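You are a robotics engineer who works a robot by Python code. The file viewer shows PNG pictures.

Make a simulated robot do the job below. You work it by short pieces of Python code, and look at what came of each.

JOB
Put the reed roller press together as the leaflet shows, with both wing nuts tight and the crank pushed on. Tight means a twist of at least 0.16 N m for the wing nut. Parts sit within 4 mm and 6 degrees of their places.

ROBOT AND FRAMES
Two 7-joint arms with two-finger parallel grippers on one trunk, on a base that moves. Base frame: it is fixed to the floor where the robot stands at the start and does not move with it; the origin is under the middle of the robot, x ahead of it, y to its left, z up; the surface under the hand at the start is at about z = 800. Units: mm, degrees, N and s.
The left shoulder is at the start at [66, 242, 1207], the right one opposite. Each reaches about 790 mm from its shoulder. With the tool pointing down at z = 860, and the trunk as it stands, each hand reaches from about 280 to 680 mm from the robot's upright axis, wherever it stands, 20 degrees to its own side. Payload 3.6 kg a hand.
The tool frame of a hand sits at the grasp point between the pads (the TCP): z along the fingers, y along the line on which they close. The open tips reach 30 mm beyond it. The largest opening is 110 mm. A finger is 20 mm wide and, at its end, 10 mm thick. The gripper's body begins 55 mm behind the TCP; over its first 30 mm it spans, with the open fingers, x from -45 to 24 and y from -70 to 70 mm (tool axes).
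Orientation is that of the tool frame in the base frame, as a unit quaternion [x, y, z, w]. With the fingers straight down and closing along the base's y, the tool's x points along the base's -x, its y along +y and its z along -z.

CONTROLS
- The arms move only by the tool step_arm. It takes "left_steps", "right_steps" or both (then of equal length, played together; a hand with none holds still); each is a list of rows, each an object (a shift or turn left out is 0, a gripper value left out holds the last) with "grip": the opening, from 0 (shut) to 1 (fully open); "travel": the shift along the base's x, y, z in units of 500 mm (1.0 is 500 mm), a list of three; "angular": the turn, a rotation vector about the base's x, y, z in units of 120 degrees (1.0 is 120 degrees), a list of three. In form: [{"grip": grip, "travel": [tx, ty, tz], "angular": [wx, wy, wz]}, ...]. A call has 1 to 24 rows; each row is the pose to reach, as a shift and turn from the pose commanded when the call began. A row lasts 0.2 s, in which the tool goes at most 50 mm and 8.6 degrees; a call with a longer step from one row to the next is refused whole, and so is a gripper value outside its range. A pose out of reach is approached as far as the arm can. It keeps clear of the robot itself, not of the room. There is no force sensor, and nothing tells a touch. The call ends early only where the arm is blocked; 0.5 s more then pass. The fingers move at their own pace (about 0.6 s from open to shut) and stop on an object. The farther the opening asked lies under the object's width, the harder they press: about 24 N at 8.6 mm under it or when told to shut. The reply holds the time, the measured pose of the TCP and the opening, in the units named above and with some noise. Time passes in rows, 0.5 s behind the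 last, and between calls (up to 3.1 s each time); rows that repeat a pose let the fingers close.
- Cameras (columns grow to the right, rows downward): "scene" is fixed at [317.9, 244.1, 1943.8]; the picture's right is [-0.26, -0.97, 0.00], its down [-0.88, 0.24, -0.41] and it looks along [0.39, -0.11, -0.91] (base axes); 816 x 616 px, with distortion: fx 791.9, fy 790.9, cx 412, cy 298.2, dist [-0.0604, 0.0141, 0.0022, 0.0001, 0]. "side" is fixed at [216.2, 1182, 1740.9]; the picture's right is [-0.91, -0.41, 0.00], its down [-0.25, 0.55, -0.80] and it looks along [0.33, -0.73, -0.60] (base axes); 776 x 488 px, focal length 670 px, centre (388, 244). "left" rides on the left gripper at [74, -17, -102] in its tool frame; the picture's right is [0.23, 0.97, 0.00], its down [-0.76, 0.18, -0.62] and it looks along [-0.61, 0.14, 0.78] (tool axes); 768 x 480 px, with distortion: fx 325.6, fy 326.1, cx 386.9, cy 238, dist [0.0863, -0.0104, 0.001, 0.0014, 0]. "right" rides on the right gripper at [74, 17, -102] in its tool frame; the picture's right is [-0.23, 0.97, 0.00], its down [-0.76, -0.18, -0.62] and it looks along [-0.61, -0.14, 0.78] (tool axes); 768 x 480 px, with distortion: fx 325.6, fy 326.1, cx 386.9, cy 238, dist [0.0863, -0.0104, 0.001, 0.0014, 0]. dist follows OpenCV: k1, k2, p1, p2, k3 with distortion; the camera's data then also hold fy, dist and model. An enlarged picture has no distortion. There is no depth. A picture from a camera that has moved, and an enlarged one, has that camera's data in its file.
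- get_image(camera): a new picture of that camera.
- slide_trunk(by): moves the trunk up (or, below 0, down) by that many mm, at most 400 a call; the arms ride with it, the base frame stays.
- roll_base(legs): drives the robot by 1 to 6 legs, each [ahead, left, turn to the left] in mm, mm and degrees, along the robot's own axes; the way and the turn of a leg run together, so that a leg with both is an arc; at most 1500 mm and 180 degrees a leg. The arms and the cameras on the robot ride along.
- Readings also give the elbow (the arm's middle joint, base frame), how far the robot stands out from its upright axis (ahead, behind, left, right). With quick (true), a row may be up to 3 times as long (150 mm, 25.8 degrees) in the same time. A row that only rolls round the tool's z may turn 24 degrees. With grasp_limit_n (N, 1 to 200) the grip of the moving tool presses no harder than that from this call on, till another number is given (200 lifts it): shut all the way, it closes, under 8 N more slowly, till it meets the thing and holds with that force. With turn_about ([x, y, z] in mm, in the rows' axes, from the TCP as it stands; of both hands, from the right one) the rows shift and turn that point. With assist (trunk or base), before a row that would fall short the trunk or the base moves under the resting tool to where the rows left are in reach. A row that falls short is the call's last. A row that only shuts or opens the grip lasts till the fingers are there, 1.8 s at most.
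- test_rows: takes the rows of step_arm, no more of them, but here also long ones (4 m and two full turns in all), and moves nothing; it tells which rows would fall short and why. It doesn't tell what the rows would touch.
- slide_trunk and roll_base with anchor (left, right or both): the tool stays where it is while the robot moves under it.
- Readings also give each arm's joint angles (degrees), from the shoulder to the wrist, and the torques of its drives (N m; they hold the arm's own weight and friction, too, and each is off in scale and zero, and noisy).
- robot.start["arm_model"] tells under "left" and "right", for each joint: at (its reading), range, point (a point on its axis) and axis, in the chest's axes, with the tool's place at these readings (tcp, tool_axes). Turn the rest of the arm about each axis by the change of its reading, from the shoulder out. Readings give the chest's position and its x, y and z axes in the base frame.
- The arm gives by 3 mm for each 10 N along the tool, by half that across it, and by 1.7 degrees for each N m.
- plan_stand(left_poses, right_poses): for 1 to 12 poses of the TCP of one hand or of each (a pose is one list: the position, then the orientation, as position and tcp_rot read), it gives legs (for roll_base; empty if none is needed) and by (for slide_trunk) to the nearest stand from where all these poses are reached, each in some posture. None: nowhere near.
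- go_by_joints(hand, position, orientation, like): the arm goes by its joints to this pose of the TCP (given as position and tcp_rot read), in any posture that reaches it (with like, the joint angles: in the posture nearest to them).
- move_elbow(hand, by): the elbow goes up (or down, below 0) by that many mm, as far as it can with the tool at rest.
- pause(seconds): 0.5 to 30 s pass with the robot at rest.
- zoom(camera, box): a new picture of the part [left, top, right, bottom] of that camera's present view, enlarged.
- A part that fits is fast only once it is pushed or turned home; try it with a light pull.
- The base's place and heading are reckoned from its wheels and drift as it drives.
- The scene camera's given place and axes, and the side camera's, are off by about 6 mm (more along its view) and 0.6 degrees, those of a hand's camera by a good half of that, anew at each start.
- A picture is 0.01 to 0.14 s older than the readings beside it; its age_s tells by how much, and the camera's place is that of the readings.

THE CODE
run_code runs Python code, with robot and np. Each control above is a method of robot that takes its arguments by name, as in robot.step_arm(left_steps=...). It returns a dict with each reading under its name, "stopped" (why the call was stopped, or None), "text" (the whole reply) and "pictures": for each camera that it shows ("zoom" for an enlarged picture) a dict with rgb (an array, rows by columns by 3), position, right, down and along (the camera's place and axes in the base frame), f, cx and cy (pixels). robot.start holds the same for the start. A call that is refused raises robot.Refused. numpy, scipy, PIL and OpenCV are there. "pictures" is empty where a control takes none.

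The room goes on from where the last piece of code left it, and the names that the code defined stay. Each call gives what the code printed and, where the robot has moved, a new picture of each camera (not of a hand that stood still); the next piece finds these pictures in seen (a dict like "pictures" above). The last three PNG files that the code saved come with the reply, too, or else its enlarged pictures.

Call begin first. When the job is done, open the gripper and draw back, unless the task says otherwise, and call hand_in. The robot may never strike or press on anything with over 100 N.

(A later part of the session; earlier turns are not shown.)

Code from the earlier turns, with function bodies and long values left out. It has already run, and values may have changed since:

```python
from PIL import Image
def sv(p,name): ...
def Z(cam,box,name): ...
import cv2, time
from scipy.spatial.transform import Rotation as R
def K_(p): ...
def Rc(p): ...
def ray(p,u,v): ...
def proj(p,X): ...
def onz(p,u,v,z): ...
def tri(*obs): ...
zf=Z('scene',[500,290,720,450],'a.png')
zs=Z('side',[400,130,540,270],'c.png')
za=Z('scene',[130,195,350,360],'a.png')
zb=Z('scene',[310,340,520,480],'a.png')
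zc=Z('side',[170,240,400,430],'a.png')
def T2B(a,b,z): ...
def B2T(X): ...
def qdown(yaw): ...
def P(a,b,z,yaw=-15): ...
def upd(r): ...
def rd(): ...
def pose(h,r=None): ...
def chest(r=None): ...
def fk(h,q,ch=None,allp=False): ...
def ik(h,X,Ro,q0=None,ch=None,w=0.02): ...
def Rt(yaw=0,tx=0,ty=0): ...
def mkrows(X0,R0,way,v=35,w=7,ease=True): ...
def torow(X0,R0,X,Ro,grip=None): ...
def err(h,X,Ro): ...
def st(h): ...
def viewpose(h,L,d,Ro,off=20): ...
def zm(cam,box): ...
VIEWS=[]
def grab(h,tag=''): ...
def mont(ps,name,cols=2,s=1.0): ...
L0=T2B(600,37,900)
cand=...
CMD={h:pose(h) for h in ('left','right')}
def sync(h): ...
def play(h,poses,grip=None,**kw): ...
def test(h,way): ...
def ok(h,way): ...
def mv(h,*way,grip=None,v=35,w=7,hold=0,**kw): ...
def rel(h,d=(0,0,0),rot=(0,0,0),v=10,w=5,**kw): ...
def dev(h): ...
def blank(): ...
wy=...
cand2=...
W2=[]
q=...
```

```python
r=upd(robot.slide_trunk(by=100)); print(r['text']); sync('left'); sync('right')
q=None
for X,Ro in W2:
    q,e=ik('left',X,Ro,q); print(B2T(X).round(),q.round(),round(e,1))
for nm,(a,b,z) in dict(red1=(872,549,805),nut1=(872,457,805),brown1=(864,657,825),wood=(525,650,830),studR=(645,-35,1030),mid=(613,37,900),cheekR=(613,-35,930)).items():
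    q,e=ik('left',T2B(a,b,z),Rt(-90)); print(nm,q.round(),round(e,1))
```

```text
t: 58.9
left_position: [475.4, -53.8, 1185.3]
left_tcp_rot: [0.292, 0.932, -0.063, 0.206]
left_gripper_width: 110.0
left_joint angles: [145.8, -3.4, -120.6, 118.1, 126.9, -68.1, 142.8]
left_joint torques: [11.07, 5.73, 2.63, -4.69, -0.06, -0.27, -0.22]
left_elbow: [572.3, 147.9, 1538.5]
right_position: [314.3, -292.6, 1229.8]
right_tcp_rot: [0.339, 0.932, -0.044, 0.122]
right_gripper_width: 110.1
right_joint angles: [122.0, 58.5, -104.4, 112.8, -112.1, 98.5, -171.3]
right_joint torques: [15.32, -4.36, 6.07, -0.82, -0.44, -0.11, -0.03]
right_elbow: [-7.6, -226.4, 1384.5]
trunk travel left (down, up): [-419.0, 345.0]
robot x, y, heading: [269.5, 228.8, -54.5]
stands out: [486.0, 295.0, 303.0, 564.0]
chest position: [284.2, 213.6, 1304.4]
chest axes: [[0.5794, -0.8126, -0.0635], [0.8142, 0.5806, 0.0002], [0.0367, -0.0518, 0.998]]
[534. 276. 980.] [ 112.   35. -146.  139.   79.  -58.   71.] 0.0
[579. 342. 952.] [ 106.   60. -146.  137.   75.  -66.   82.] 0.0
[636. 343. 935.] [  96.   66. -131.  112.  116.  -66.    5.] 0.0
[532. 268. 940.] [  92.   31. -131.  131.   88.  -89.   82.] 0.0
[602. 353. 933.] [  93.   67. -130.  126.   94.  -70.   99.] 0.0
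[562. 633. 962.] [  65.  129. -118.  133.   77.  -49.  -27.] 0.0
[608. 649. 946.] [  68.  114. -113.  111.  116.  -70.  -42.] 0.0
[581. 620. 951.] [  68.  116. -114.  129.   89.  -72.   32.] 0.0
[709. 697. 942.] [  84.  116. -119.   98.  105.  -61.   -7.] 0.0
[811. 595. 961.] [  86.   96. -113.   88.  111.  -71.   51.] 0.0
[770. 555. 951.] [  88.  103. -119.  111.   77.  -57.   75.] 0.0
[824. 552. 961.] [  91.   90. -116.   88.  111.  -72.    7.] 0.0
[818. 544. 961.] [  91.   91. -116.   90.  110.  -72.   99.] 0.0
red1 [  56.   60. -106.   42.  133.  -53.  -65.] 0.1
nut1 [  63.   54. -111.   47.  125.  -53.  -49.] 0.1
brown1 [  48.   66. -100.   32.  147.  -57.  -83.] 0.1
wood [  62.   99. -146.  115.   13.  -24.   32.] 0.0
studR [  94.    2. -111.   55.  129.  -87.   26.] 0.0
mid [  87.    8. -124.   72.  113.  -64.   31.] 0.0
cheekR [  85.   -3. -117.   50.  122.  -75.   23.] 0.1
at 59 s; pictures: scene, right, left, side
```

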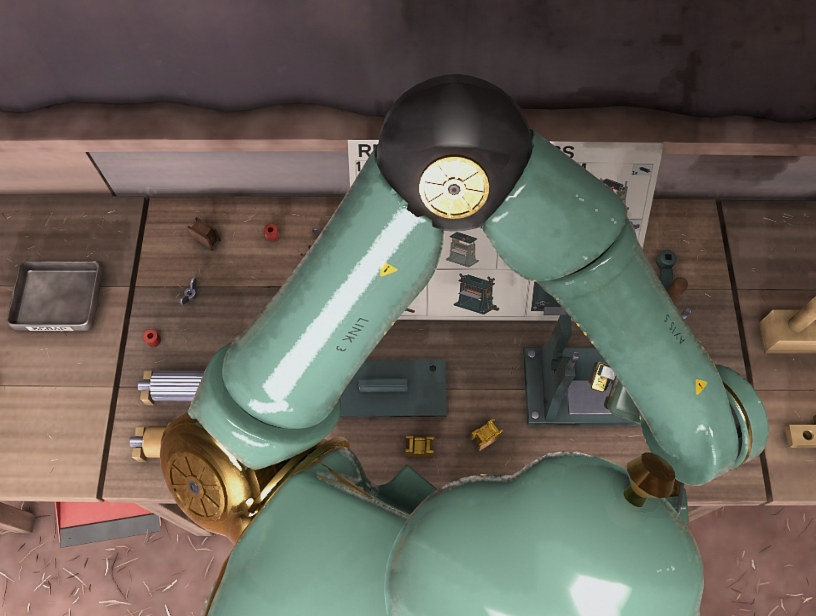

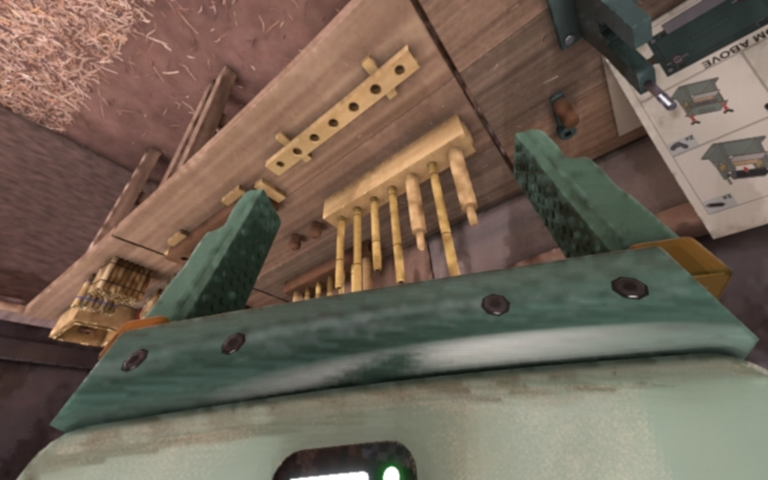

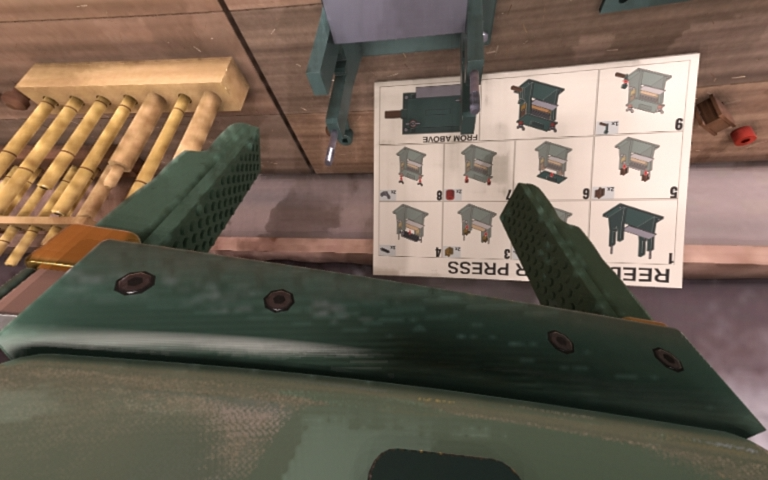

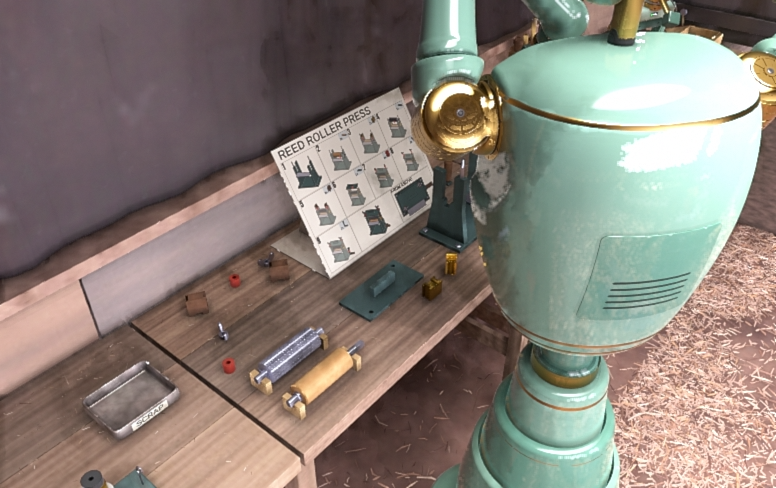

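```python
mv('left',(T2B(600,200,1100),Rt(-70))); st('left')
n0=len(VIEWS)
for i,wy in enumerate(W2[:8]):
    if not ok('left',[wy]): print('skip',i,test('left',[wy])[:200]); continue
    mv('left',wy); grab('left'); st('left')
mont([v['z'][1] for v in VIEWS[n0:]],'a.png',3,0.6)
```

```text
left abz [ 599.62  201.35 1100.2 ] w 110.0 q [123.5, 40.9, -127.1, 125.2, 121.2, -75.7, 65.4] tq [13.04, -1.79, 4.6, -1.97, 0.12, 0.06, -0.25] elb [ 683.  456. 1411.]
left abz [534.58 277.93 981.2 ] w 110.0 q [95.7, 49.2, -126.1, 139.4, 85.6, -79.1, 67.2] tq [10.87, -0.62, 3.29, 1.03, 0.15, 0.02, -0.2] elb [ 698.  482. 1295.]
left abz [580.41 343.73 951.7 ] w 110.0 q [88.5, 68.5, -125.2, 137.2, 78.8, -76.9, 77.4] tq [8.37, 0.07, 3.52, 1.87, 0.15, 0.03, -0.19] elb [ 670.  585. 1275.]
left abz [635.48 343.37 934.9 ] w 110.0 q [87.4, 68.3, -120.6, 112.5, 114.9, -70.4, 6.6] tq [10.53, 1.06, 4.21, 0.27, 0.35, 0.04, -0.19] elb [ 671.  582. 1272.]
left abz [532.21 267.46 939.1 ] w 110.0 q [89.0, 33.7, -127.2, 130.9, 88.5, -92.5, 81.1] tq [11.95, 0.68, 3.4, 1.48, 0.21, -0.12, -0.23] elb [ 692.  401. 1265.]
OFF [-0.11  3.08 -1.02] [-0.49 -0.11 -0.01]
left abz [602.06 356.06 931.6 ] w 110.0 q [87.8, 68.7, -124.4, 125.7, 93.5, -72.0, 99.0] tq [9.55, 0.22, 3.85, 0.99, 0.29, 0.09, -0.26] elb [ 672.  587. 1275.]
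left abz [562.21 634.22 963.  ] w 110.0 q [70.9, 131.2, -120.9, 133.0, 78.8, -53.0, -28.5] tq [-3.69, 4.42, 2.97, 0.02, 0.1, -0.02, -0.18] elb [ 409.  758. 1365.]
OFF [-2.27  2.39  1.83] [-0.57  0.31 -0.18]
left abz [605.95 651.43 947.5 ] w 110.0 q [64.8, 113.4, -111.3, 110.3, 116.8, -68.3, -44.0] tq [0.17, 7.64, 3.18, -0.69, 0.23, -0.11, -0.19] elb [ 504.  741. 1346.]
left abz [583.51 620.78 949.8 ] w 110.0 q [57.7, 114.2, -107.8, 128.3, 88.7, -65.7, 31.2] tq [0.03, 7.69, 2.56, -0.21, 0.17, -0.12, -0.25] elb [ 509.  737. 1357.]
at 83 s; pictures: scene, left, side, a.png
```

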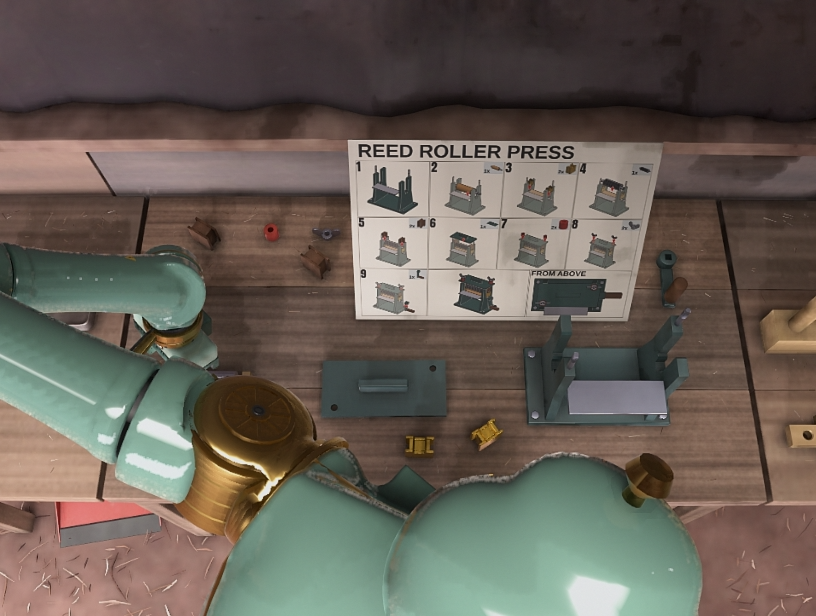

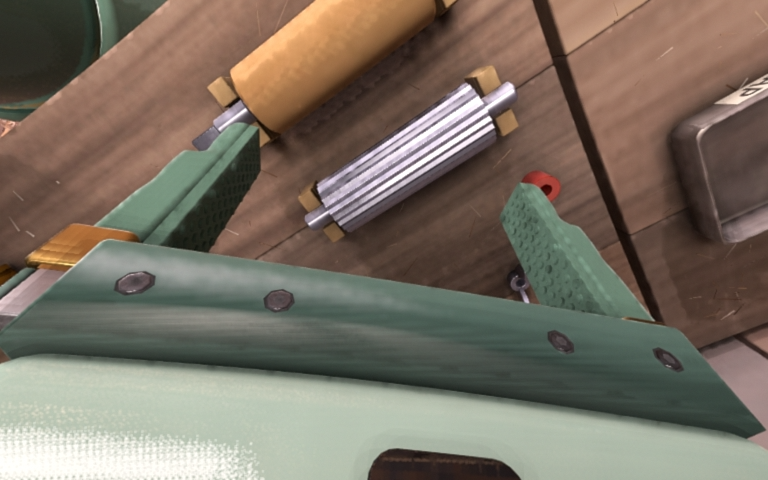

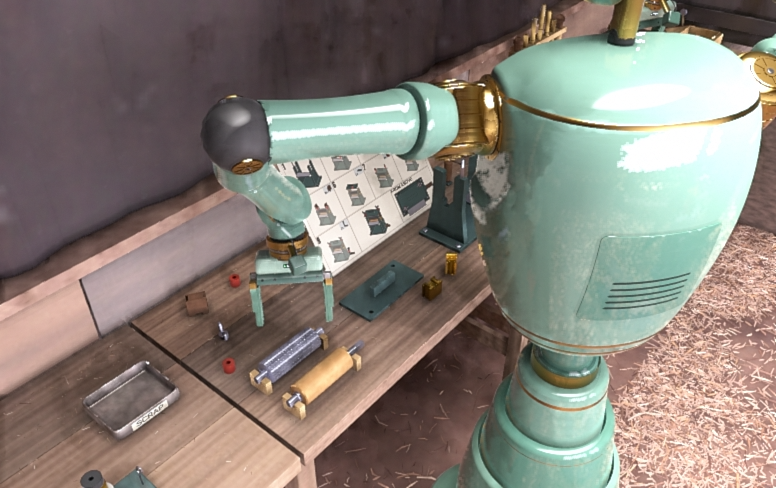

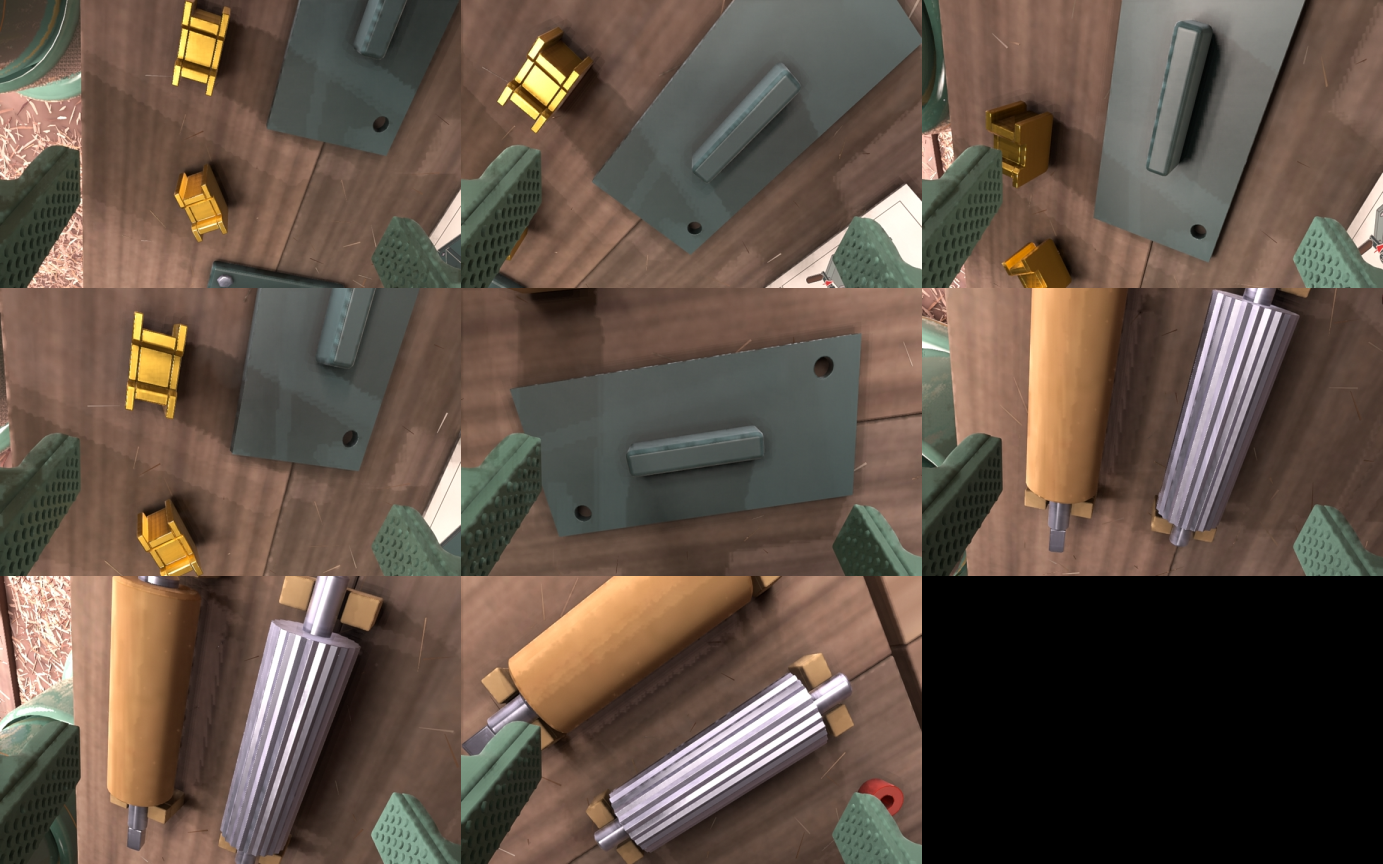

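```python
n0=len(VIEWS)
W3=[viewpose('left',T2B(560,640,820),290,Rt(-10,0,10)),viewpose('left',T2B(560,660,820),290,Rt(-90,0,-10))]+W2[8:]
for i,wy in enumerate(W3):
    if not ok('left',[wy]): print('skip',i,test('left',[wy])[:200]); continue
    mv('left',wy); grab('left'); st('left')
mont([v['z'][1] for v in VIEWS[n0:]],'a.png',3,0.6)
```

```text
OFF [-1.51  2.67  0.25] [-0.43 -0.15  0.11]
left abz [565.01 636.11 991.7 ] w 110.0 q [58.9, 127.9, -106.3, 131.1, 99.3, -59.9, 46.5] tq [-2.19, 6.69, 2.54, -0.94, 0.24, -0.05, -0.23] elb [ 445.  749. 1396.]
left abz [555.54 713.6  983.9 ] w 110.0 q [65.0, 139.1, -118.9, 117.0, 118.5, -43.7, -80.8] tq [-6.16, 6.4, 3.19, -1.38, 0.19, 0.02, -0.2] elb [ 375.  755. 1395.]
OFF [ 0.71  3.75 -1.62] [-0.55  0.15 -0.  ]
left abz [709.47 700.49 940.7 ] w 110.0 q [46.0, 110.3, -98.8, 97.2, 117.1, -41.2, -18.4] tq [0.9, 12.72, 2.66, -2.34, 0.15, 0.01, -0.23] elb [ 534.  724. 1361.]
left abz [811.03 595.4  961.5 ] w 110.0 q [41.3, 95.8, -73.0, 88.2, 114.4, -64.6, 47.8] tq [5.46, 13.36, 4.68, -1.78, 0.15, -0.01, -0.24] elb [ 588.  694. 1312.]
left abz [769.73 555.97 950.9 ] w 110.0 q [37.6, 101.6, -78.3, 111.3, 74.4, -44.4, 79.6] tq [3.98, 11.56, 4.27, -1.16, 0.02, 0.03, -0.24] elb [ 576.  701. 1336.]
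left abz [826.08 552.01 961.1 ] w 110.0 q [40.7, 90.5, -66.6, 87.6, 111.8, -70.9, 5.3] tq [6.73, 13.05, 5.3, -1.25, 0.13, 0.0, -0.2] elb [ 605.  679. 1290.]
left abz [817.72 545.32 962.5 ] w 110.0 q [38.1, 90.6, -64.1, 90.2, 109.9, -71.1, 98.5] tq [7.12, 13.26, 5.27, -1.56, 0.13, 0.0, -0.21] elb [ 605.  679. 1290.]
at 104 s; pictures: scene, left, side, a.png
```

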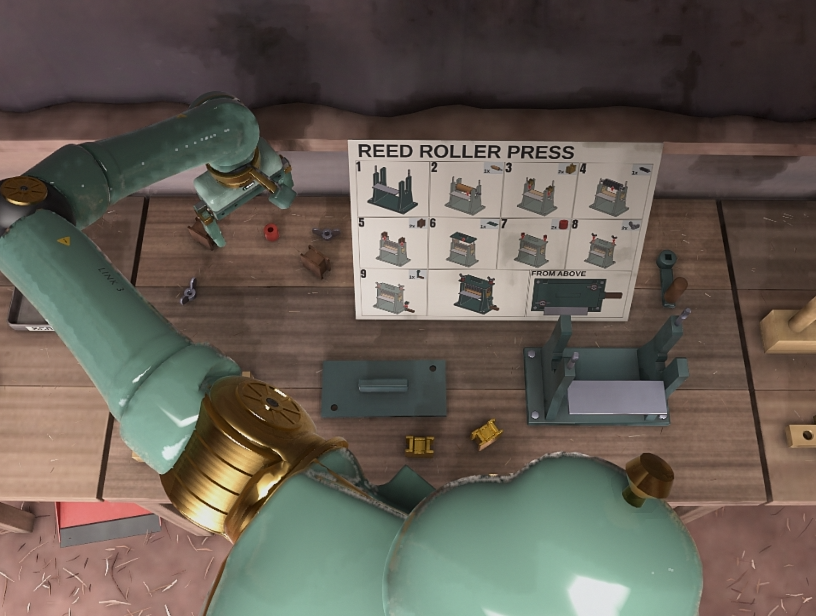

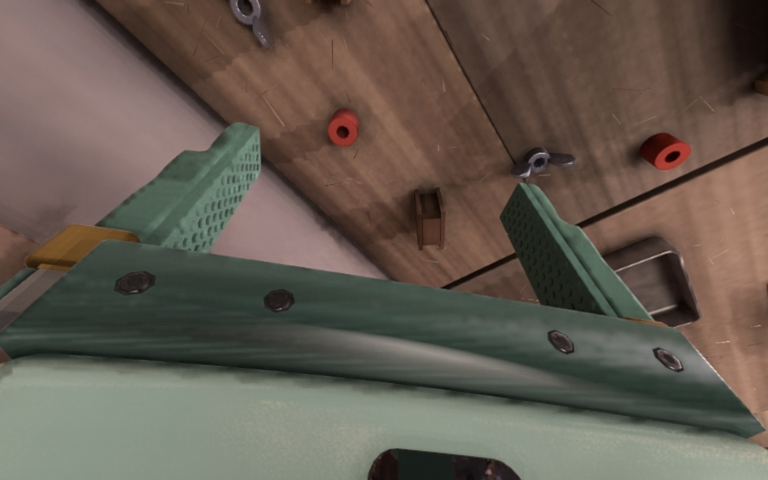

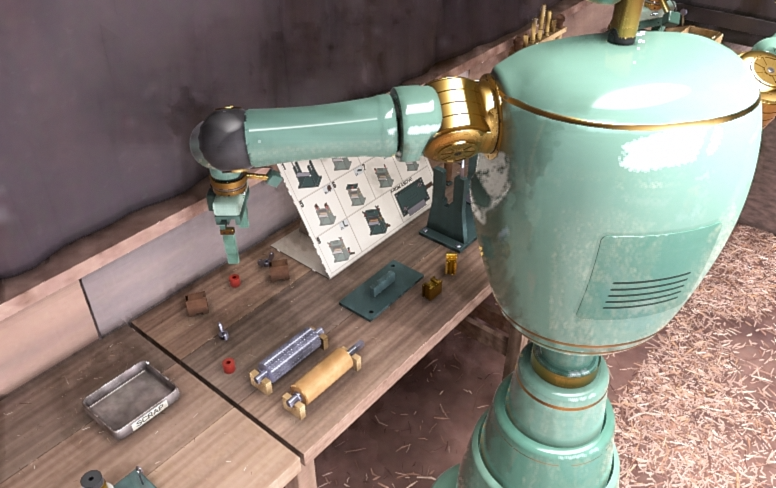

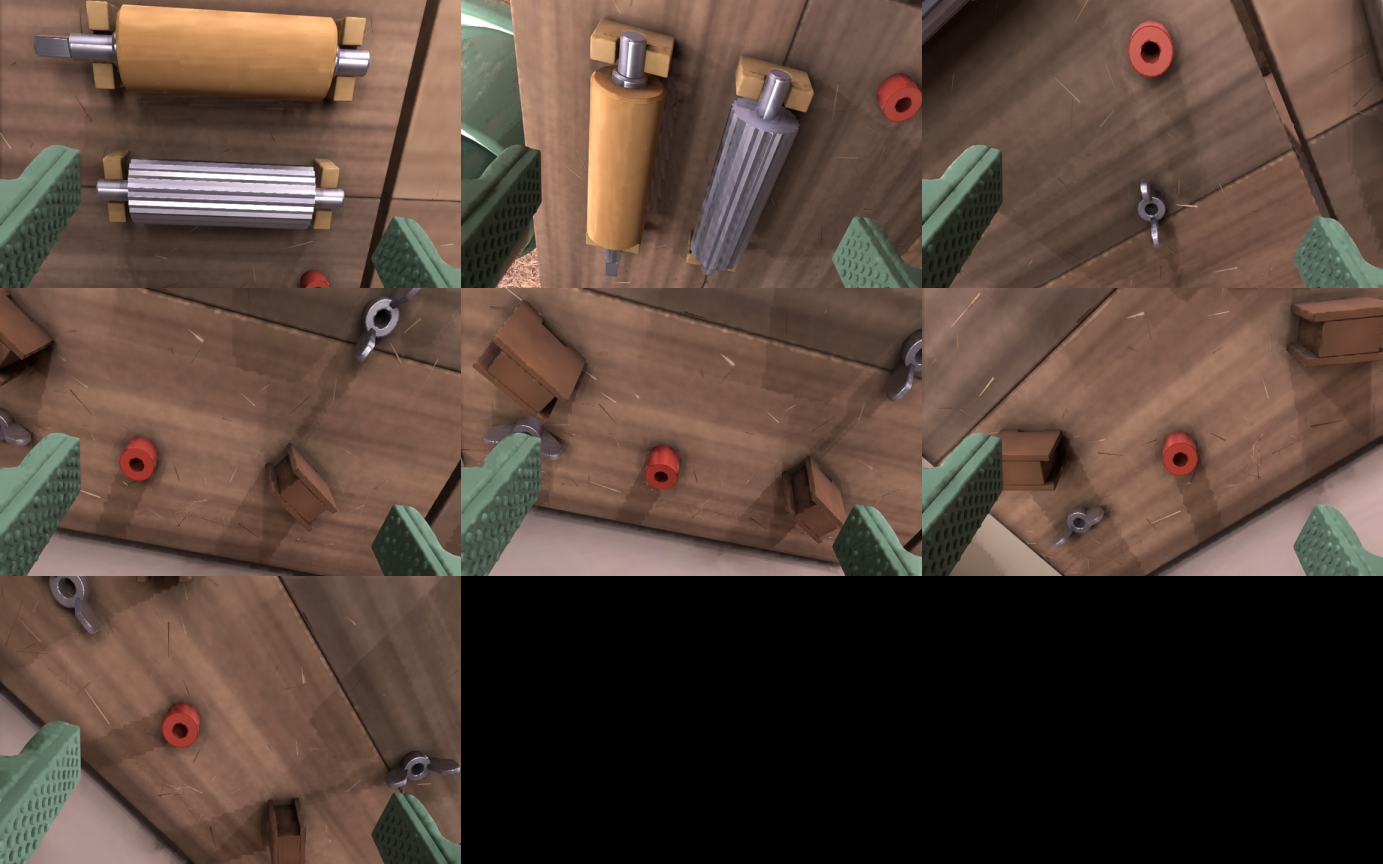

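```python
sift=cv2.SIFT_create(contrastThreshold=0.012,edgeThreshold=8)
clahe=cv2.createCLAHE(2.0,(4,4))
def feats(zs):
    N=[];D=[];SZ=[]
    for p in zs:
        g=clahe.apply(cv2.cvtColor(p['rgb'],cv2.COLOR_RGB2GRAY)); kp,de=sift.detectAndCompute(g,None)
        if de is None: continue
        uv=np.array([k.pt for k in kp])+0.25   # sift offset is -0.25 off centre; +0.5 for pixel-edge origin
        s=np.array([k.size for k in kp]); m=(s<16)&(s>2.0)
        n=(uv-[p['cx'],p['cy']])/p['f']
        if len(N):
            A=np.vstack(N); from scipy.spatial import cKDTree
            m&=cKDTree(A).query(n)[0]>1.5/p['f']
        de=np.sqrt(de/(de.sum(1,keepdims=True)+1e-6))
        N.append(n[m]);D.append(de[m]);SZ.append(s[m]/p['f'])
    return np.vstack(N),np.vstack(D).astype(np.float32),np.concatenate(SZ)
for p in VIEWS[8]['z']: print(p['f'],p['cx'],p['cy'],p['position'],VIEWS[8]['full']['position'])
scz=[zm('scene',[x,y,x+204,y+154]) for x,y in [(340,135),(480,135),(340,250),(500,250),(500,330),(330,340),(130,190),(200,250),(620,230),(620,340)]]
sdz=[zm('side',[x,y,x+194,y+122]) for x,y in [(260,160),(330,130),(300,220),(170,250),(200,320),(340,250)]]
ALL=[dict(h=v['h'],z=v['z']) for v in VIEWS]+[dict(h='scene',z=scz+[zf,za,zb]),dict(h='side',z=sdz+[zs,zc])]
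t0=time.time()
for v in ALL:
    v['n'],v['d'],v['s']=feats(v['z']); p=v['z'][0]; v['C']=np.array(p['position'],float); v['R']=R.from_matrix(Rc(p)).as_matrix()
print([len(v['n']) for v in ALL],time.time()-t0)
blank()
```

```text
676.6 757.7 475.7 [ 593.4   -5.3 1217. ] [ 593.4   -5.3 1217. ]
668.9 390.2 473.0 [ 593.4   -5.3 1217. ] [ 593.4   -5.3 1217. ]
676.6 23.8 475.7 [ 593.4   -5.3 1217. ] [ 593.4   -5.3 1217. ]
Traceback (most recent call last):
  File "code19", line 19, in <module>
    scz=[zm('scene',[x,y,x+204,y+154]) for x,y in [(340,135),(480,135),(340,250),(500,250),(500,330),(330,340),(130,190),(200,250),(620,230),(620,340)]]
         ~~^^^^^^^^^^^^^^^^^^^^^^^^^^^
  File "code10", line 57, in zm
    def zm(cam,box): return robot.zoom(camera=cam,box=[int(x) for x in box])['pictures']['zoom']
                            ~~~~~~~~~~^^^^^^^^^^^^^^^^^^^^^^^^^^^^^^^^^^^^^^
Refused: 824 is not a number from 0 to 816
at 104 s; pictures: 303_zoom.png, 304_zoom.png, 305_zoom.png
```

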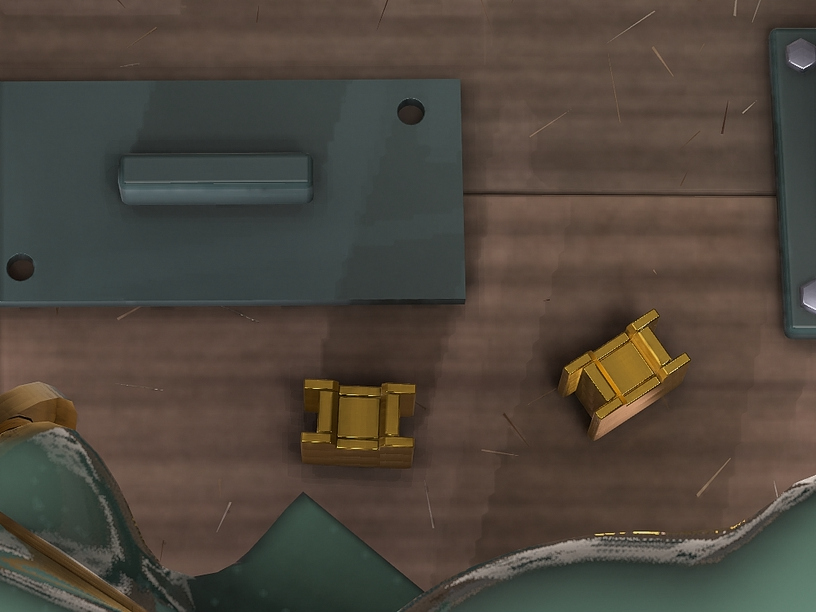

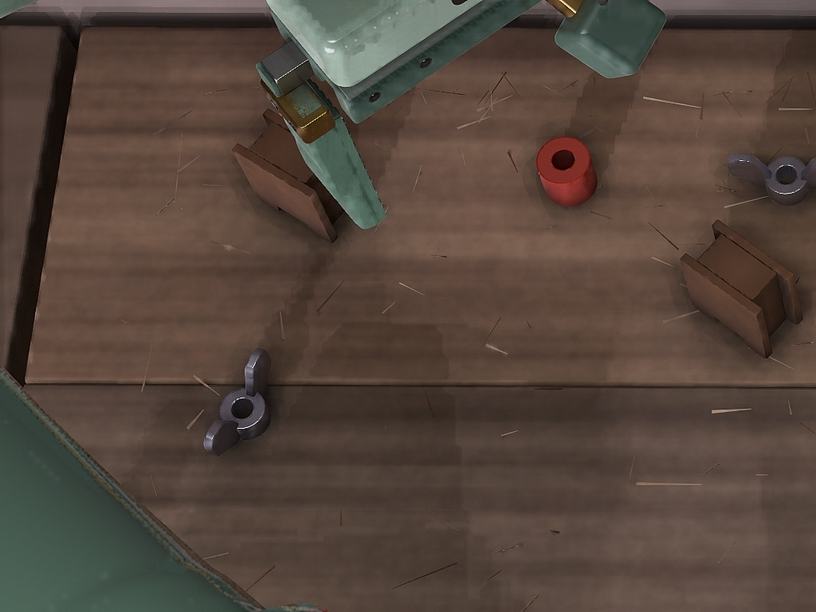

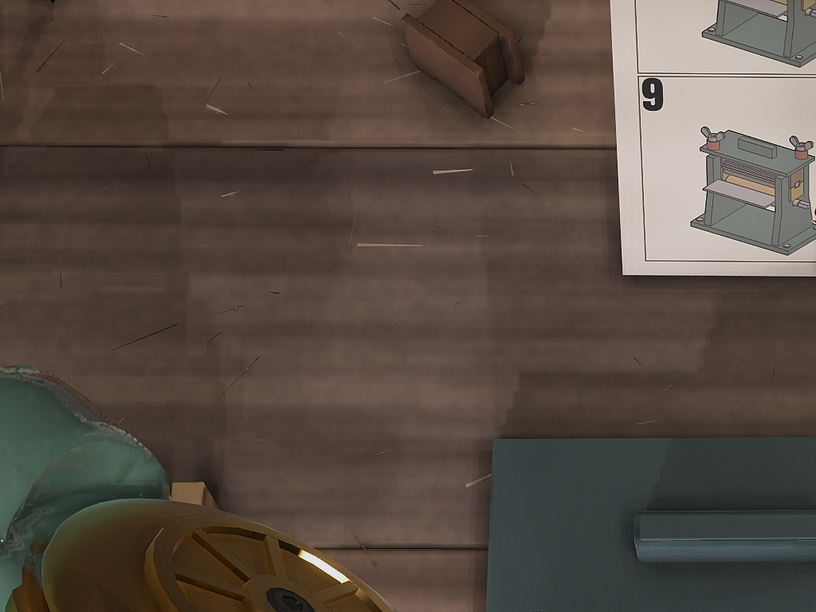

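```python
from scipy.spatial import cKDTree
scz=[zm('scene',[x,y,x+204,y+154]) for x,y in [(340,135),(480,135),(340,250),(500,250),(500,330),(330,340),(130,190),(200,250),(610,230),(610,340)]]
sdz=[zm('side',[x,y,x+194,y+122]) for x,y in [(260,160),(330,130),(300,220),(170,250),(200,320),(340,250)]]
blank()
ALL=[dict(h=v['h'],z=v['z']) for v in VIEWS]+[dict(h='scene',z=scz+[zf,za,zb]),dict(h='side',z=sdz+[zs,zc])]
t0=time.time()
for v in ALL:
    v['n'],v['d'],v['s']=feats(v['z']); p=v['z'][0]; v['C']=np.array(p['position'],float); v['R']=R.from_matrix(Rc(p)).as_matrix()
print([len(v['n']) for v in ALL],time.time()-t0)
def rays(v):
    w=np.c_[v['n'],np.ones(len(v['n']))]@v['R'].T; return w/np.linalg.norm(w,axis=1,keepdims=True)
def match(i,j,tol):
    A,B=ALL[i],ALL[j]; sim=A['d']@B['d'].T
    j1=sim.argmax(1); i1=sim.argmax(0); ii=np.where(i1[j1]==np.arange(len(j1)))[0]; jj=j1[ii]
    top=np.partition(sim[ii],-2,axis=1)[:,-2:]; d=np.sqrt(np.maximum(2-2*top,0)); k=d[:,1]<0.85*d[:,0]; ii,jj=ii[k],jj[k]
    wa,wb=rays(A)[ii],rays(B)[jj]; dC=B['C']-A['C']; c=(wa*wb).sum(1); da=wa@dC; db=wb@dC
    ta=(da-c*db)/(1-c*c+1e-12); tb=(c*da-db)/(1-c*c+1e-12)
    Pa=A['C']+wa*ta[:,None];Pb=B['C']+wb*tb[:,None]; e=np.linalg.norm(Pa-Pb,axis=1); X=(Pa+Pb)/2
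    sr=np.log(A['s'][ii]*np.abs(ta)/(B['s'][jj]*np.abs(tb)))
    k=(e<tol)&(ta>150)&(tb>150)&(X[:,2]>765)&(X[:,2]<1070)&(c<0.995)&(np.abs(sr)<0.6)
    return ii[k],jj[k],X[k]
M={}
for i in range(len(ALL)):
    for j in range(i+1,len(ALL)):
        fx=ALL[j]['h'] in('scene','side')
        m=match(i,j,16 if fx else 7)
        if len(m[0])>=6: M[i,j]=m
print(len(M),sum(len(m[0]) for m in M.values()),time.time()-t0)
cnt=np.zeros(len(ALL),int)
for (i,j),m in M.items(): cnt[i]+=len(m[0]);cnt[j]+=len(m[0])
print(cnt)
```

```text
[6868, 7917, 7206, 7019, 8598, 4896, 5331, 6777, 6589, 6526, 6796, 7366, 6034, 4582, 5752, 4627, 4940, 5835, 5221, 4618, 4588, 3018, 5605, 5523, 3203, 2750, 6321, 3649, 3868, 3896, 3155, 3385, 13759, 14530] 34.15966606140137
253 38777 493.7488749027252
[3317 2791 2711 2806 4376 3922 3604 3944 3430 2800 5392 3631 2595 4807 2680 1637 3607 1069  765  542  937  465 1003  491  360  339  930  758 1160 1117  604
 1131 5611 2222]
at 104 s; pictures: a.png
```

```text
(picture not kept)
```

```python
import scipy.sparse as sp, scipy.sparse.linalg as spl
par={}
def fnd(x):
    while par.setdefault(x,x)!=x: par[x]=par[par[x]]; x=par[x]
    return x
for (i,j),(ii,jj,X) in M.items():
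    for a_,b_ in zip(ii,jj): par[fnd((i,int(a_)))]=fnd((j,int(b_)))
TR={}
for x in list(par): TR.setdefault(fnd(x),[]).append(x)
TR=[t for t in TR.values() if len(set(i for i,_ in t))==len(t)]
TR=[t for t in TR if len(t)>=3 or all(16<i<32 for i,_ in t)]
print(len(TR))
OV=np.array([i for t in TR for i,_ in t]); OP=np.array([k for k,t in enumerate(TR) for _ in t]); ON=np.array([ALL[i]['n'][f] for t in TR for i,f in t])
HS=['left','right','scene','side']; VH=np.array([HS.index(v['h']) for v in ALL]); C0=np.array([v['C'] for v in ALL]); R0=np.array([v['R'] for v in ALL])
FO=np.array([670,670,3200,2700.])[VH]
def skew(v):
    S_=np.zeros(v.shape[:-1]+(3,3)); S_[...,0,1]=-v[...,2];S_[...,0,2]=v[...,1];S_[...,1,0]=v[...,2];S_[...,1,2]=-v[...,0];S_[...,2,0]=-v[...,1];S_[...,2,1]=v[...,0]; return S_
def cams(H,V):
    C=C0+np.einsum('vij,vj->vi',R0,H[VH,:3]+V[:,:3]); Rr=R0@R.from_rotvec(H[VH,3:]+V[:,3:]).as_matrix(); return C,Rr
def triall(C,Rr,w):
    d=np.einsum('oij,oj->oi',Rr[OV],np.c_[ON,np.ones(len(ON))]); d/=np.linalg.norm(d,axis=1,keepdims=True)
    Mx=(np.eye(3)-d[:,:,None]*d[:,None,:])*w[:,None,None]; A=np.zeros((len(TR),3,3));b=np.zeros((len(TR),3))
    np.add.at(A,OP,Mx);np.add.at(b,OP,np.einsum('oij,oj->oi',Mx,C[OV])); return np.linalg.solve(A+1e-9*np.eye(3),b[...,None])[...,0]
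def BA(sv_t,sv_r,H=None,V=None,X=None,sched=(8,5,3,2,1,1,.7,.7,.7,.7)):
    nv=len(ALL); H=np.zeros((4,6)) if H is None else H.copy(); V=np.zeros((nv,6)) if V is None else V.copy()
    if X is None: X=triall(*cams(H,V),np.where(VH[OV]<2,1,0.02))
    X=X.copy()
    ph=np.array([[4]*3+[np.radians(.5)]*3]*2+[[15]*3+[np.radians(1.5)]*3]*2).ravel()
    pv=np.tile([sv_t]*3+[np.radians(sv_r)]*3,(nv,1)); pv[VH>=2]=1e-6; pr=1/np.r_[ph,pv.ravel()]**2
    for c in sched:
        C,Rr=cams(H,V); xc=np.einsum('oji,oj->oi',Rr[OV],X[OP]-C[OV]); f=FO[OV]
        res=(xc[:,:2]/xc[:,2:]-ON)*f[:,None]; e=np.linalg.norm(res,axis=1); w=1/(1+(e/c)**2)/1.0
        J=np.zeros((len(ON),2,3)); J[:,0,0]=J[:,1,1]=1/xc[:,2]; J[:,:,2]=-xc[:,:2]/xc[:,2:]**2; J*=(f*w)[:,None,None]
        Jx=J@Rr[OV].transpose(0,2,1); Jc=np.concatenate([-Jx@R0[OV],J@skew(xc)],2); rw=(res*w[:,None]).ravel()
        rows=np.arange(2*len(ON)).reshape(-1,2,1)
        def mk(Jb,cols,n): return sp.csr_matrix((Jb.ravel(),(np.broadcast_to(rows,Jb.shape).ravel(),np.broadcast_to(cols[:,None,:],Jb.shape).ravel())),shape=(2*len(ON),n))
        n=24+6*nv; A=mk(Jc,VH[OV][:,None]*6+np.arange(6),n)+mk(Jc,24+OV[:,None]*6+np.arange(6),n); B=mk(Jx,OP[:,None]*3+np.arange(3),3*len(TR))
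        D=np.zeros((len(TR),3,3)); np.add.at(D,OP,Jx.transpose(0,2,1)@Jx); Di=sp.bsr_matrix((np.linalg.inv(D+1e-4*np.eye(3)),np.arange(len(TR)),np.arange(len(TR)+1))).tocsr()
        AB=A.T@B; th=np.r_[H.ravel(),V.ravel()]
        Sm=(A.T@A-AB@Di@AB.T).toarray()+np.diag(pr); gx=B.T@rw; g=A.T@rw+pr*th-AB@(Di@gx)
        dt=-np.linalg.solve(Sm,g); dx=-Di@(gx+AB.T@dt)
        H+=dt[:24].reshape(4,6);V+=dt[24:].reshape(nv,6);X+=np.clip(dx.reshape(-1,3),-20,20)
    sd=np.sqrt(np.diag(np.linalg.inv(Sm)))[:24].reshape(4,6)
    print('median px',np.median(e),'inl',(e<1).mean()); return H,V,X,e,sd
def show(H): 
    for k,h in enumerate(HS): print(h,H[k,:3],np.degrees(H[k,3:]))
H1,V1,X1,e1,sd=BA(0.02,0.005); show(H1)
H2,V2,X2,e2,sd=BA(0.4,0.08,H1,V1,X1,sched=(2,1,1,.7,.7,.7,.7,.7)); show(H2); show(sd)
for i in range(len(ALL)): print(i,ALL[i]['h'],V2[i,:3],np.degrees(V2[i,3:]),(e2[OV==i]<1).sum(),np.median(e2[OV==i]).round(2))
```

```text
5795
median px 0.5881889907993545 inl 0.6210774291048093
left [-0.69  2.67  6.81] [-0.17 -0.28  0.36]
right [-1.47  1.18  2.59] [-0.15  0.16 -0.03]
scene [ 2.3   4.11 11.02] [-0.08 -0.03 -0.03]
side [ 5.44 -0.72 -0.92] [0.24 0.16 0.23]
median px 0.24963584573621317 inl 0.8345186238776781
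left [-0.99  2.85  5.6 ] [-0.3  -0.25  0.41]
right [-0.43  2.13  1.3 ] [-0.19  0.03 -0.03]
scene [1.55 2.53 9.15] [-0.13  0.01 -0.01]
side [ 4.5  -0.76 -1.61] [0.29 0.2  0.24]
left [0.16 0.29 0.32] [0.03 0.03 0.03]
right [0.24 0.35 0.33] [0.04 0.04 0.04]
scene [0.53 0.8  0.55] [0.04 0.02 0.02]
side [0.86 0.98 0.65] [0.04 0.03 0.03]
0 right [ 0.18 -0.65  0.82] [ 0.03 -0.02  0.01] 744 0.29
1 right [-0.06 -0.55  0.01] [ 0.03 -0.02 -0.1 ] 573 0.26
2 right [-0.18  0.06  0.17] [-0.02 -0.01 -0.03] 496 0.26
3 right [ 0.31 -0.19 -0.31] [0.08 0.03 0.02] 613 0.26
4 right [-0.31  0.44 -0.55] [-0.02  0.03  0.05] 808 0.25
5 right [0.02 0.49 0.15] [-0.06 -0.03  0.04] 723 0.29
6 right [ 0.05  0.42 -0.27] [-0.04  0.03  0.01] 709 0.28
7 left [-0.3   0.35 -0.24] [ 0.01  0.05 -0.01] 836 0.27
8 left [-0.52 -0.3  -0.42] [-0.04 -0.07 -0.04] 751 0.26
9 left [0.13 0.14 0.26] [0.02 0.03 0.02] 483 0.28
10 left [ 0.64  0.19 -0.92] [-0.   -0.03  0.03] 963 0.23
11 left [-0.27 -0.2   0.36] [ 0.03 -0.03 -0.05] 605 0.21
12 left [ 0.16  0.45 -0.01] [ 0.02 -0.02  0.05] 524 0.25
13 left [ 0.21 -0.15 -0.47] [ 0.03 -0.02  0.06] 891 0.27
14 left [-0.63 -0.43  0.16] [ 0.06 -0.04 -0.03] 515 0.26
15 left [0.2  0.53 0.62] [-0.18  0.05 -0.04] 402 0.35
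16 left [-0.65 -0.21 -0.15] [ 0.02 -0.07  0.  ] 689 0.26
17 left [ 0.44 -0.33  0.09] [0.06 0.08 0.06] 456 0.2
18 left [ 0.45  0.5  -0.35] [-0.08  0.08  0.05] 288 0.24
19 left [ 0.54 -0.61 -0.39] [ 0.01  0.09 -0.08] 269 0.17
20 left [-0.1   0.15  0.11] [ 0.04 -0.05  0.04] 470 0.18
21 left [0.02 0.05 0.12] [-0.02  0.05  0.02] 185 0.19
22 left [-0.1  -0.59 -0.11] [ 0.09 -0.11  0.02] 532 0.18
23 left [-0.06  0.14  0.34] [-0.04 -0.02  0.04] 304 0.17
24 left [-0.05  0.33  0.76] [-0.09  0.02 -0.06] 180 0.16
25 left [ 0.12 -0.69 -0.2 ] [0.13 0.01 0.08] 141 0.32
26 left [-0.13  0.26  0.17] [-0.03 -0.02 -0.09] 479 0.22
27 left [-0.08  0.37  0.23] [-0.06 -0.02 -0.05] 324 0.25
28 left [ 0.25  0.37 -0.36] [-0.01  0.01  0.01] 573 0.24
29 left [-0.11 -0.03  0.25] [-0.05  0.05 -0.03] 564 0.23
30 left [-0.32 -0.18  0.19] [ 0.05 -0.07  0.02] 276 0.22
31 left [ 0.17 -0.07  0.03] [0.01 0.01 0.  ] 503 0.2
32 scene [0. 0. 0.] [-0.  0. -0.] 1333 0.26
33 side [ 0. -0. -0.] [0. 0. 0.] 573 0.37
at 104 s; pictures: none, as the robot has not moved
```

```python
HE={h:H2[k].copy() for k,h in enumerate(HS)}
def cor(p,h,V=np.zeros(6)):
    q=dict(p); R_=R.from_matrix(Rc(p)).as_matrix(); d=HE[h]+V
    q['position']=np.array(p['position'],float)+R_@d[:3]; Rn=R_@R.from_rotvec(d[3:]).as_matrix(); q['right'],q['down'],q['along']=Rn.T; return q
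CV=[[cor(p,v['h'],V2[i]) for p in v['z']] for i,v in enumerate(ALL)]
good=np.array([ (e2[OP==k]<0.7).all() and len(TR[k])>=3 for k in range(len(TR))])
Xt=np.array([B2T(x) for x in X2[good]]); m=(Xt[:,2]<800)&(Xt[:,2]>775)&(Xt[:,0]<945)&~((Xt[:,0]>715)&(Xt[:,1]<410)&(Xt[:,1]>-30))
print(np.histogram(Xt[m,2],np.arange(775,800,1)))
m&=np.abs(Xt[:,2]-np.median(Xt[m,2]))<1.5
print(np.linalg.lstsq(np.c_[np.ones(m.sum()),(Xt[m,0]-600)/100,(Xt[m,1]-300)/100],Xt[m,2],rcond=None)[0],m.sum())
def sample(ps,Pw):
    if isinstance(ps,dict): ps=[ps]
    out=np.zeros(Pw.shape[:2]+(3,),np.uint8); best=np.full(Pw.shape[:2],-1e9)
    for p in ps:
        c=(Pw-p['position'])@Rc(p); x=c[...,0]/c[...,2]; y=c[...,1]/c[...,2]
        if 'dist' in p:
            k1,k2,p1,p2,k3=p['dist']; r2=x*x+y*y; s=1+k1*r2+k2*r2*r2; x,y=x*s+2*p1*x*y+p2*(r2+2*x*x),y*s+p1*(r2+2*y*y)+2*p2*x*y
        u=(x*p['f']+p['cx']-.5).astype(np.float32); v=(y*p.get('fy',p['f'])+p['cy']-.5).astype(np.float32); H_,W_=p['rgb'].shape[:2]
        ins=(u>=0)&(v>=0)&(u<=W_-1)&(v<=H_-1)&(c[...,2]>0)&(p['f']>best)
        im=cv2.remap(p['rgb'],u,v,cv2.INTER_CUBIC); out[ins]=im[ins]; best[ins]=p['f']
    return out
def ortho(ps,plane,val,r1,r2,s=5,tick=10,gam=0.65,T=None,marks=None):
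    "plane z: right=-b, up=a (r1=b range, r2=a range); plane b: right=a, up=z; plane a: right=-b, up=z"
    T=T or T2B
    n1=int((r1[1]-r1[0])*s);n2=int((r2[1]-r2[0])*s); flip=plane!='b'
    g1=(r1[1]-(np.arange(n1)+.5)/s) if flip else (r1[0]+(np.arange(n1)+.5)/s); g2=r2[1]-(np.arange(n2)+.5)/s
    G1,G2=np.meshgrid(g1,g2); Vv=np.full_like(G1,val)
    A,B,Zz={'z':(G2,G1,Vv),'b':(G1,Vv,G2),'a':(Vv,G1,G2)}[plane]
    o=T(0,0,0); Pw=o+A[...,None]*(T(1,0,0)-o)+B[...,None]*(T(0,1,0)-o)+Zz[...,None]*(T(0,0,1)-o)
    im=sample(ps,Pw); im=(255*(im/255.)**gam).astype(np.uint8); ov=im.copy()
    px=lambda t:int(round((r1[1]-t)*s-.5 if flip else (t-r1[0])*s-.5)); py=lambda t:int(round((r2[1]-t)*s-.5))
    t1=np.arange(np.ceil(r1[0]/tick)*tick,r1[1],tick); t2=np.arange(np.ceil(r2[0]/tick)*tick,r2[1],tick)
    for t in t1: cv2.line(ov,(px(t),0),(px(t),n2),(0,255,255),1)
    for t in t2: cv2.line(ov,(0,py(t)),(n1,py(t)),(0,255,255),1)
    im=cv2.addWeighted(im,.75,ov,.25,0)
    for t in t1: cv2.putText(im,'%g'%t,(px(t)+1,10),0,.35,(255,255,0),1,cv2.LINE_AA)
    for t in t2: cv2.putText(im,'%g'%t,(1,py(t)-2),0,.35,(255,255,0),1,cv2.LINE_AA)
    for mk in marks or []:
        if len(mk)==3: cv2.circle(im,(px(mk[0])*16,py(mk[1])*16),int(mk[2]*s*16),(255,0,255),1,cv2.LINE_AA,4)
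        elif len(mk)==4: cv2.rectangle(im,(px(mk[0]),py(mk[2])),(px(mk[1]),py(mk[3])),(255,0,255),1)
        else: cv2.drawMarker(im,(px(mk[0]),py(mk[1])),(255,0,255),0,9)
    return im
for i in (8,9,10,13,15): sv(CV[i][1],'v%d.png'%i)
mont([CV[8][1],CV[15][1],CV[10][1],CV[9][1]],'a.png',2)
```

```text
(array([ 0,  0,  0,  0,  0,  0,  0,  0,  0,  0,  0,  0,  0,  0,  0,  0,  0,  0,  0,  0,  0,  3,  7, 55]), array([775, 776, 777, 778, 779, 780, 781, 782, 783, 784, 785, 786, 787, 788, 789, 790, 791, 792, 793, 794, 795, 796, 797, 798, 799]))
[799.64   0.     0.03] 657
at 104 s; pictures: v13.png, v15.png, a.png
```

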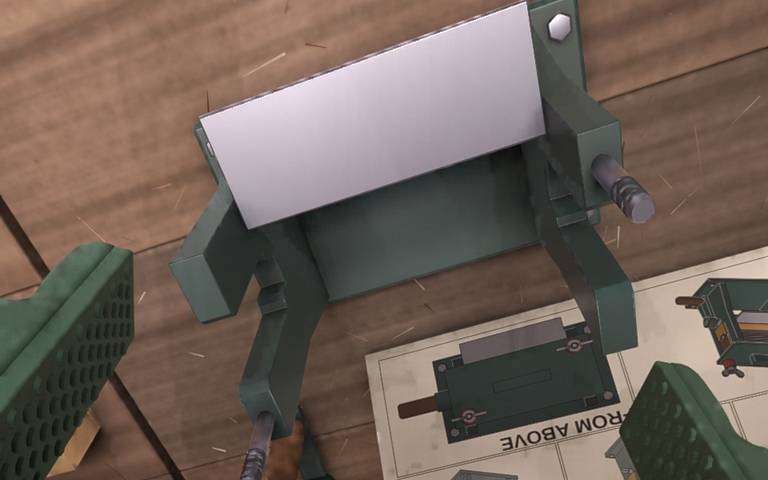

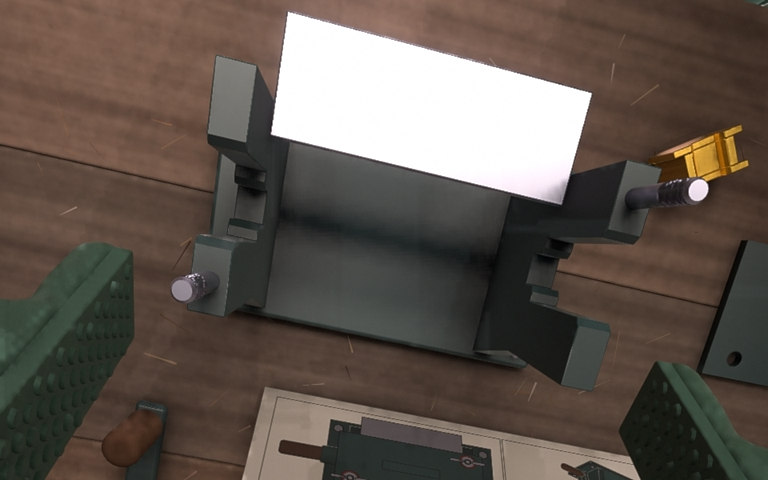

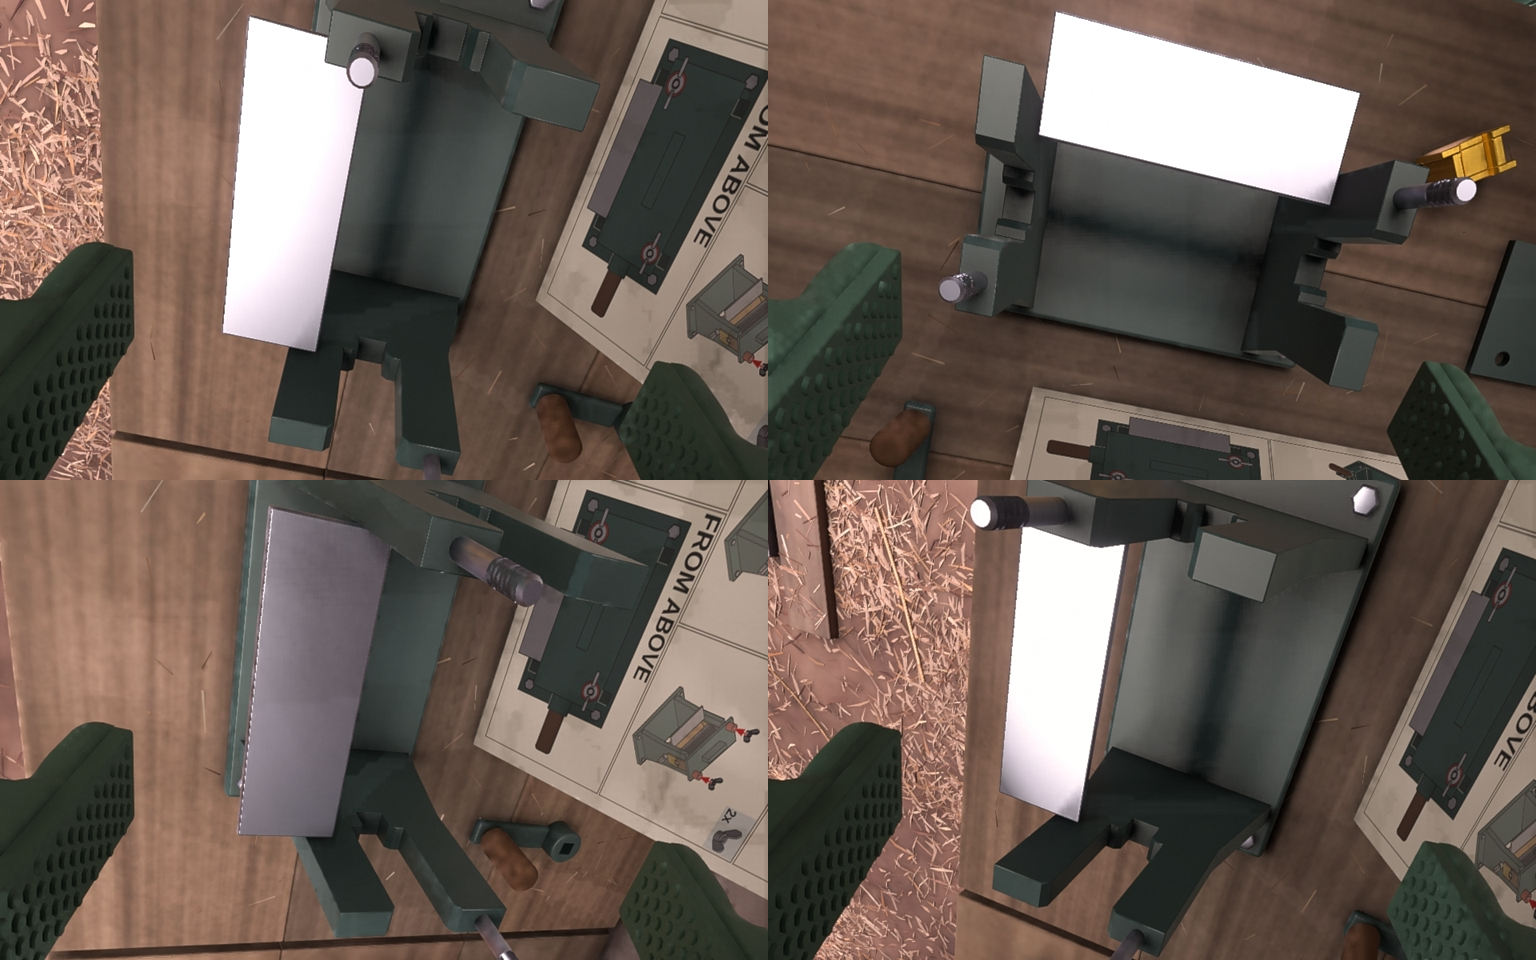

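```python
m=(Xt[:,2]<803)&(Xt[:,2]>797)&(Xt[:,0]<945)&~((Xt[:,0]>715)&(Xt[:,1]<410)&(Xt[:,1]>-30))
print(np.linalg.lstsq(np.c_[np.ones(m.sum()),(Xt[m,0]-600)/100,(Xt[m,1]-300)/100],Xt[m,2],rcond=None)[0],m.sum(),Xt[m,2].std())
def TT(n,*obs):
    X,e=tri(*[(CV[i][1] if isinstance(i,int) else i,u+.5,v+.5) for i,u,v in obs]); print(n,B2T(X),e); return B2T(X)
TT('studL top',(8,362,70),(15,697,190),(9,985-768,513-480),(10,530,590-480),(13,642,209))
TT('studR top',(15,183,290),(6,0,0)) if 0 else None
TT('tray FR',(8,223,332),(15,288,12),(10,239,833-480),(9,1000-768,792-480),(13,201,118))
TT('tray BR',(8,315,351),(15,272,134),(10,333,836-480),(9,1080-768,821-480),(13,248,228))
TT('tray FL',(8,248,16),(15,591,93),(10,271,507-480),(13,527,2))
TT('tray BL',(15,561,203),(13,545,133))
TT('post FR front outer',(8,269,440),(15,216,56),(9,993-768,891-480),(13,170,264))
TT('post FR front inner',(8,273,417),(15,257,66),(9,995-768,865-480))
TT('post BL back inner',(8,584,130),(15,562,385),(9,1264-768,600-480),(13,604,354))
TT('post BL back outer',(8,599,85),(15,593,390),(9,1277-768,554-480),(13,637,347))
TT('post FL front inner',(8,325,63),(15,627,161),(13,579,134),(10,421,562-480))
```

```text
[799.94   0.06   0.05] 1093 0.6040375770968448
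studL top [ 572.85  115.77 1024.17] [0.2, 0.7, 0.4, 0.2, 0.3]
tray FR [528.08 -22.14 919.22] [0.3, 0.3, 0.4, 0.7, 0.5]
tray BR [573.58 -22.28 919.15] [0.3, 0.9, 0.6, 0.9, 0.4]
tray FL [528.51 108.21 919.27] [0.2, 0.3, 0.4, 0.7]
tray BL [573.44 107.24 921.52] [0.2, 0.2]
post FR front outer [560.74 -36.81 979.53] [0.5, 0.5, 1.1, 0.5]
post FR front inner [560.89 -23.36 980.1 ] [0.3, 0.6, 0.3]
post BL back inner [644.57 109.09 979.46] [0.6, 0.5, 0.2, 0.2]
post BL back outer [644.29 121.77 980.19] [0.1, 0.8, 0.5, 0.4]
post FL front inner [561.31 109.42 979.29] [0.9, 0.3, 0.4, 0.8]
at 104 s; pictures: none, as the robot has not moved
```

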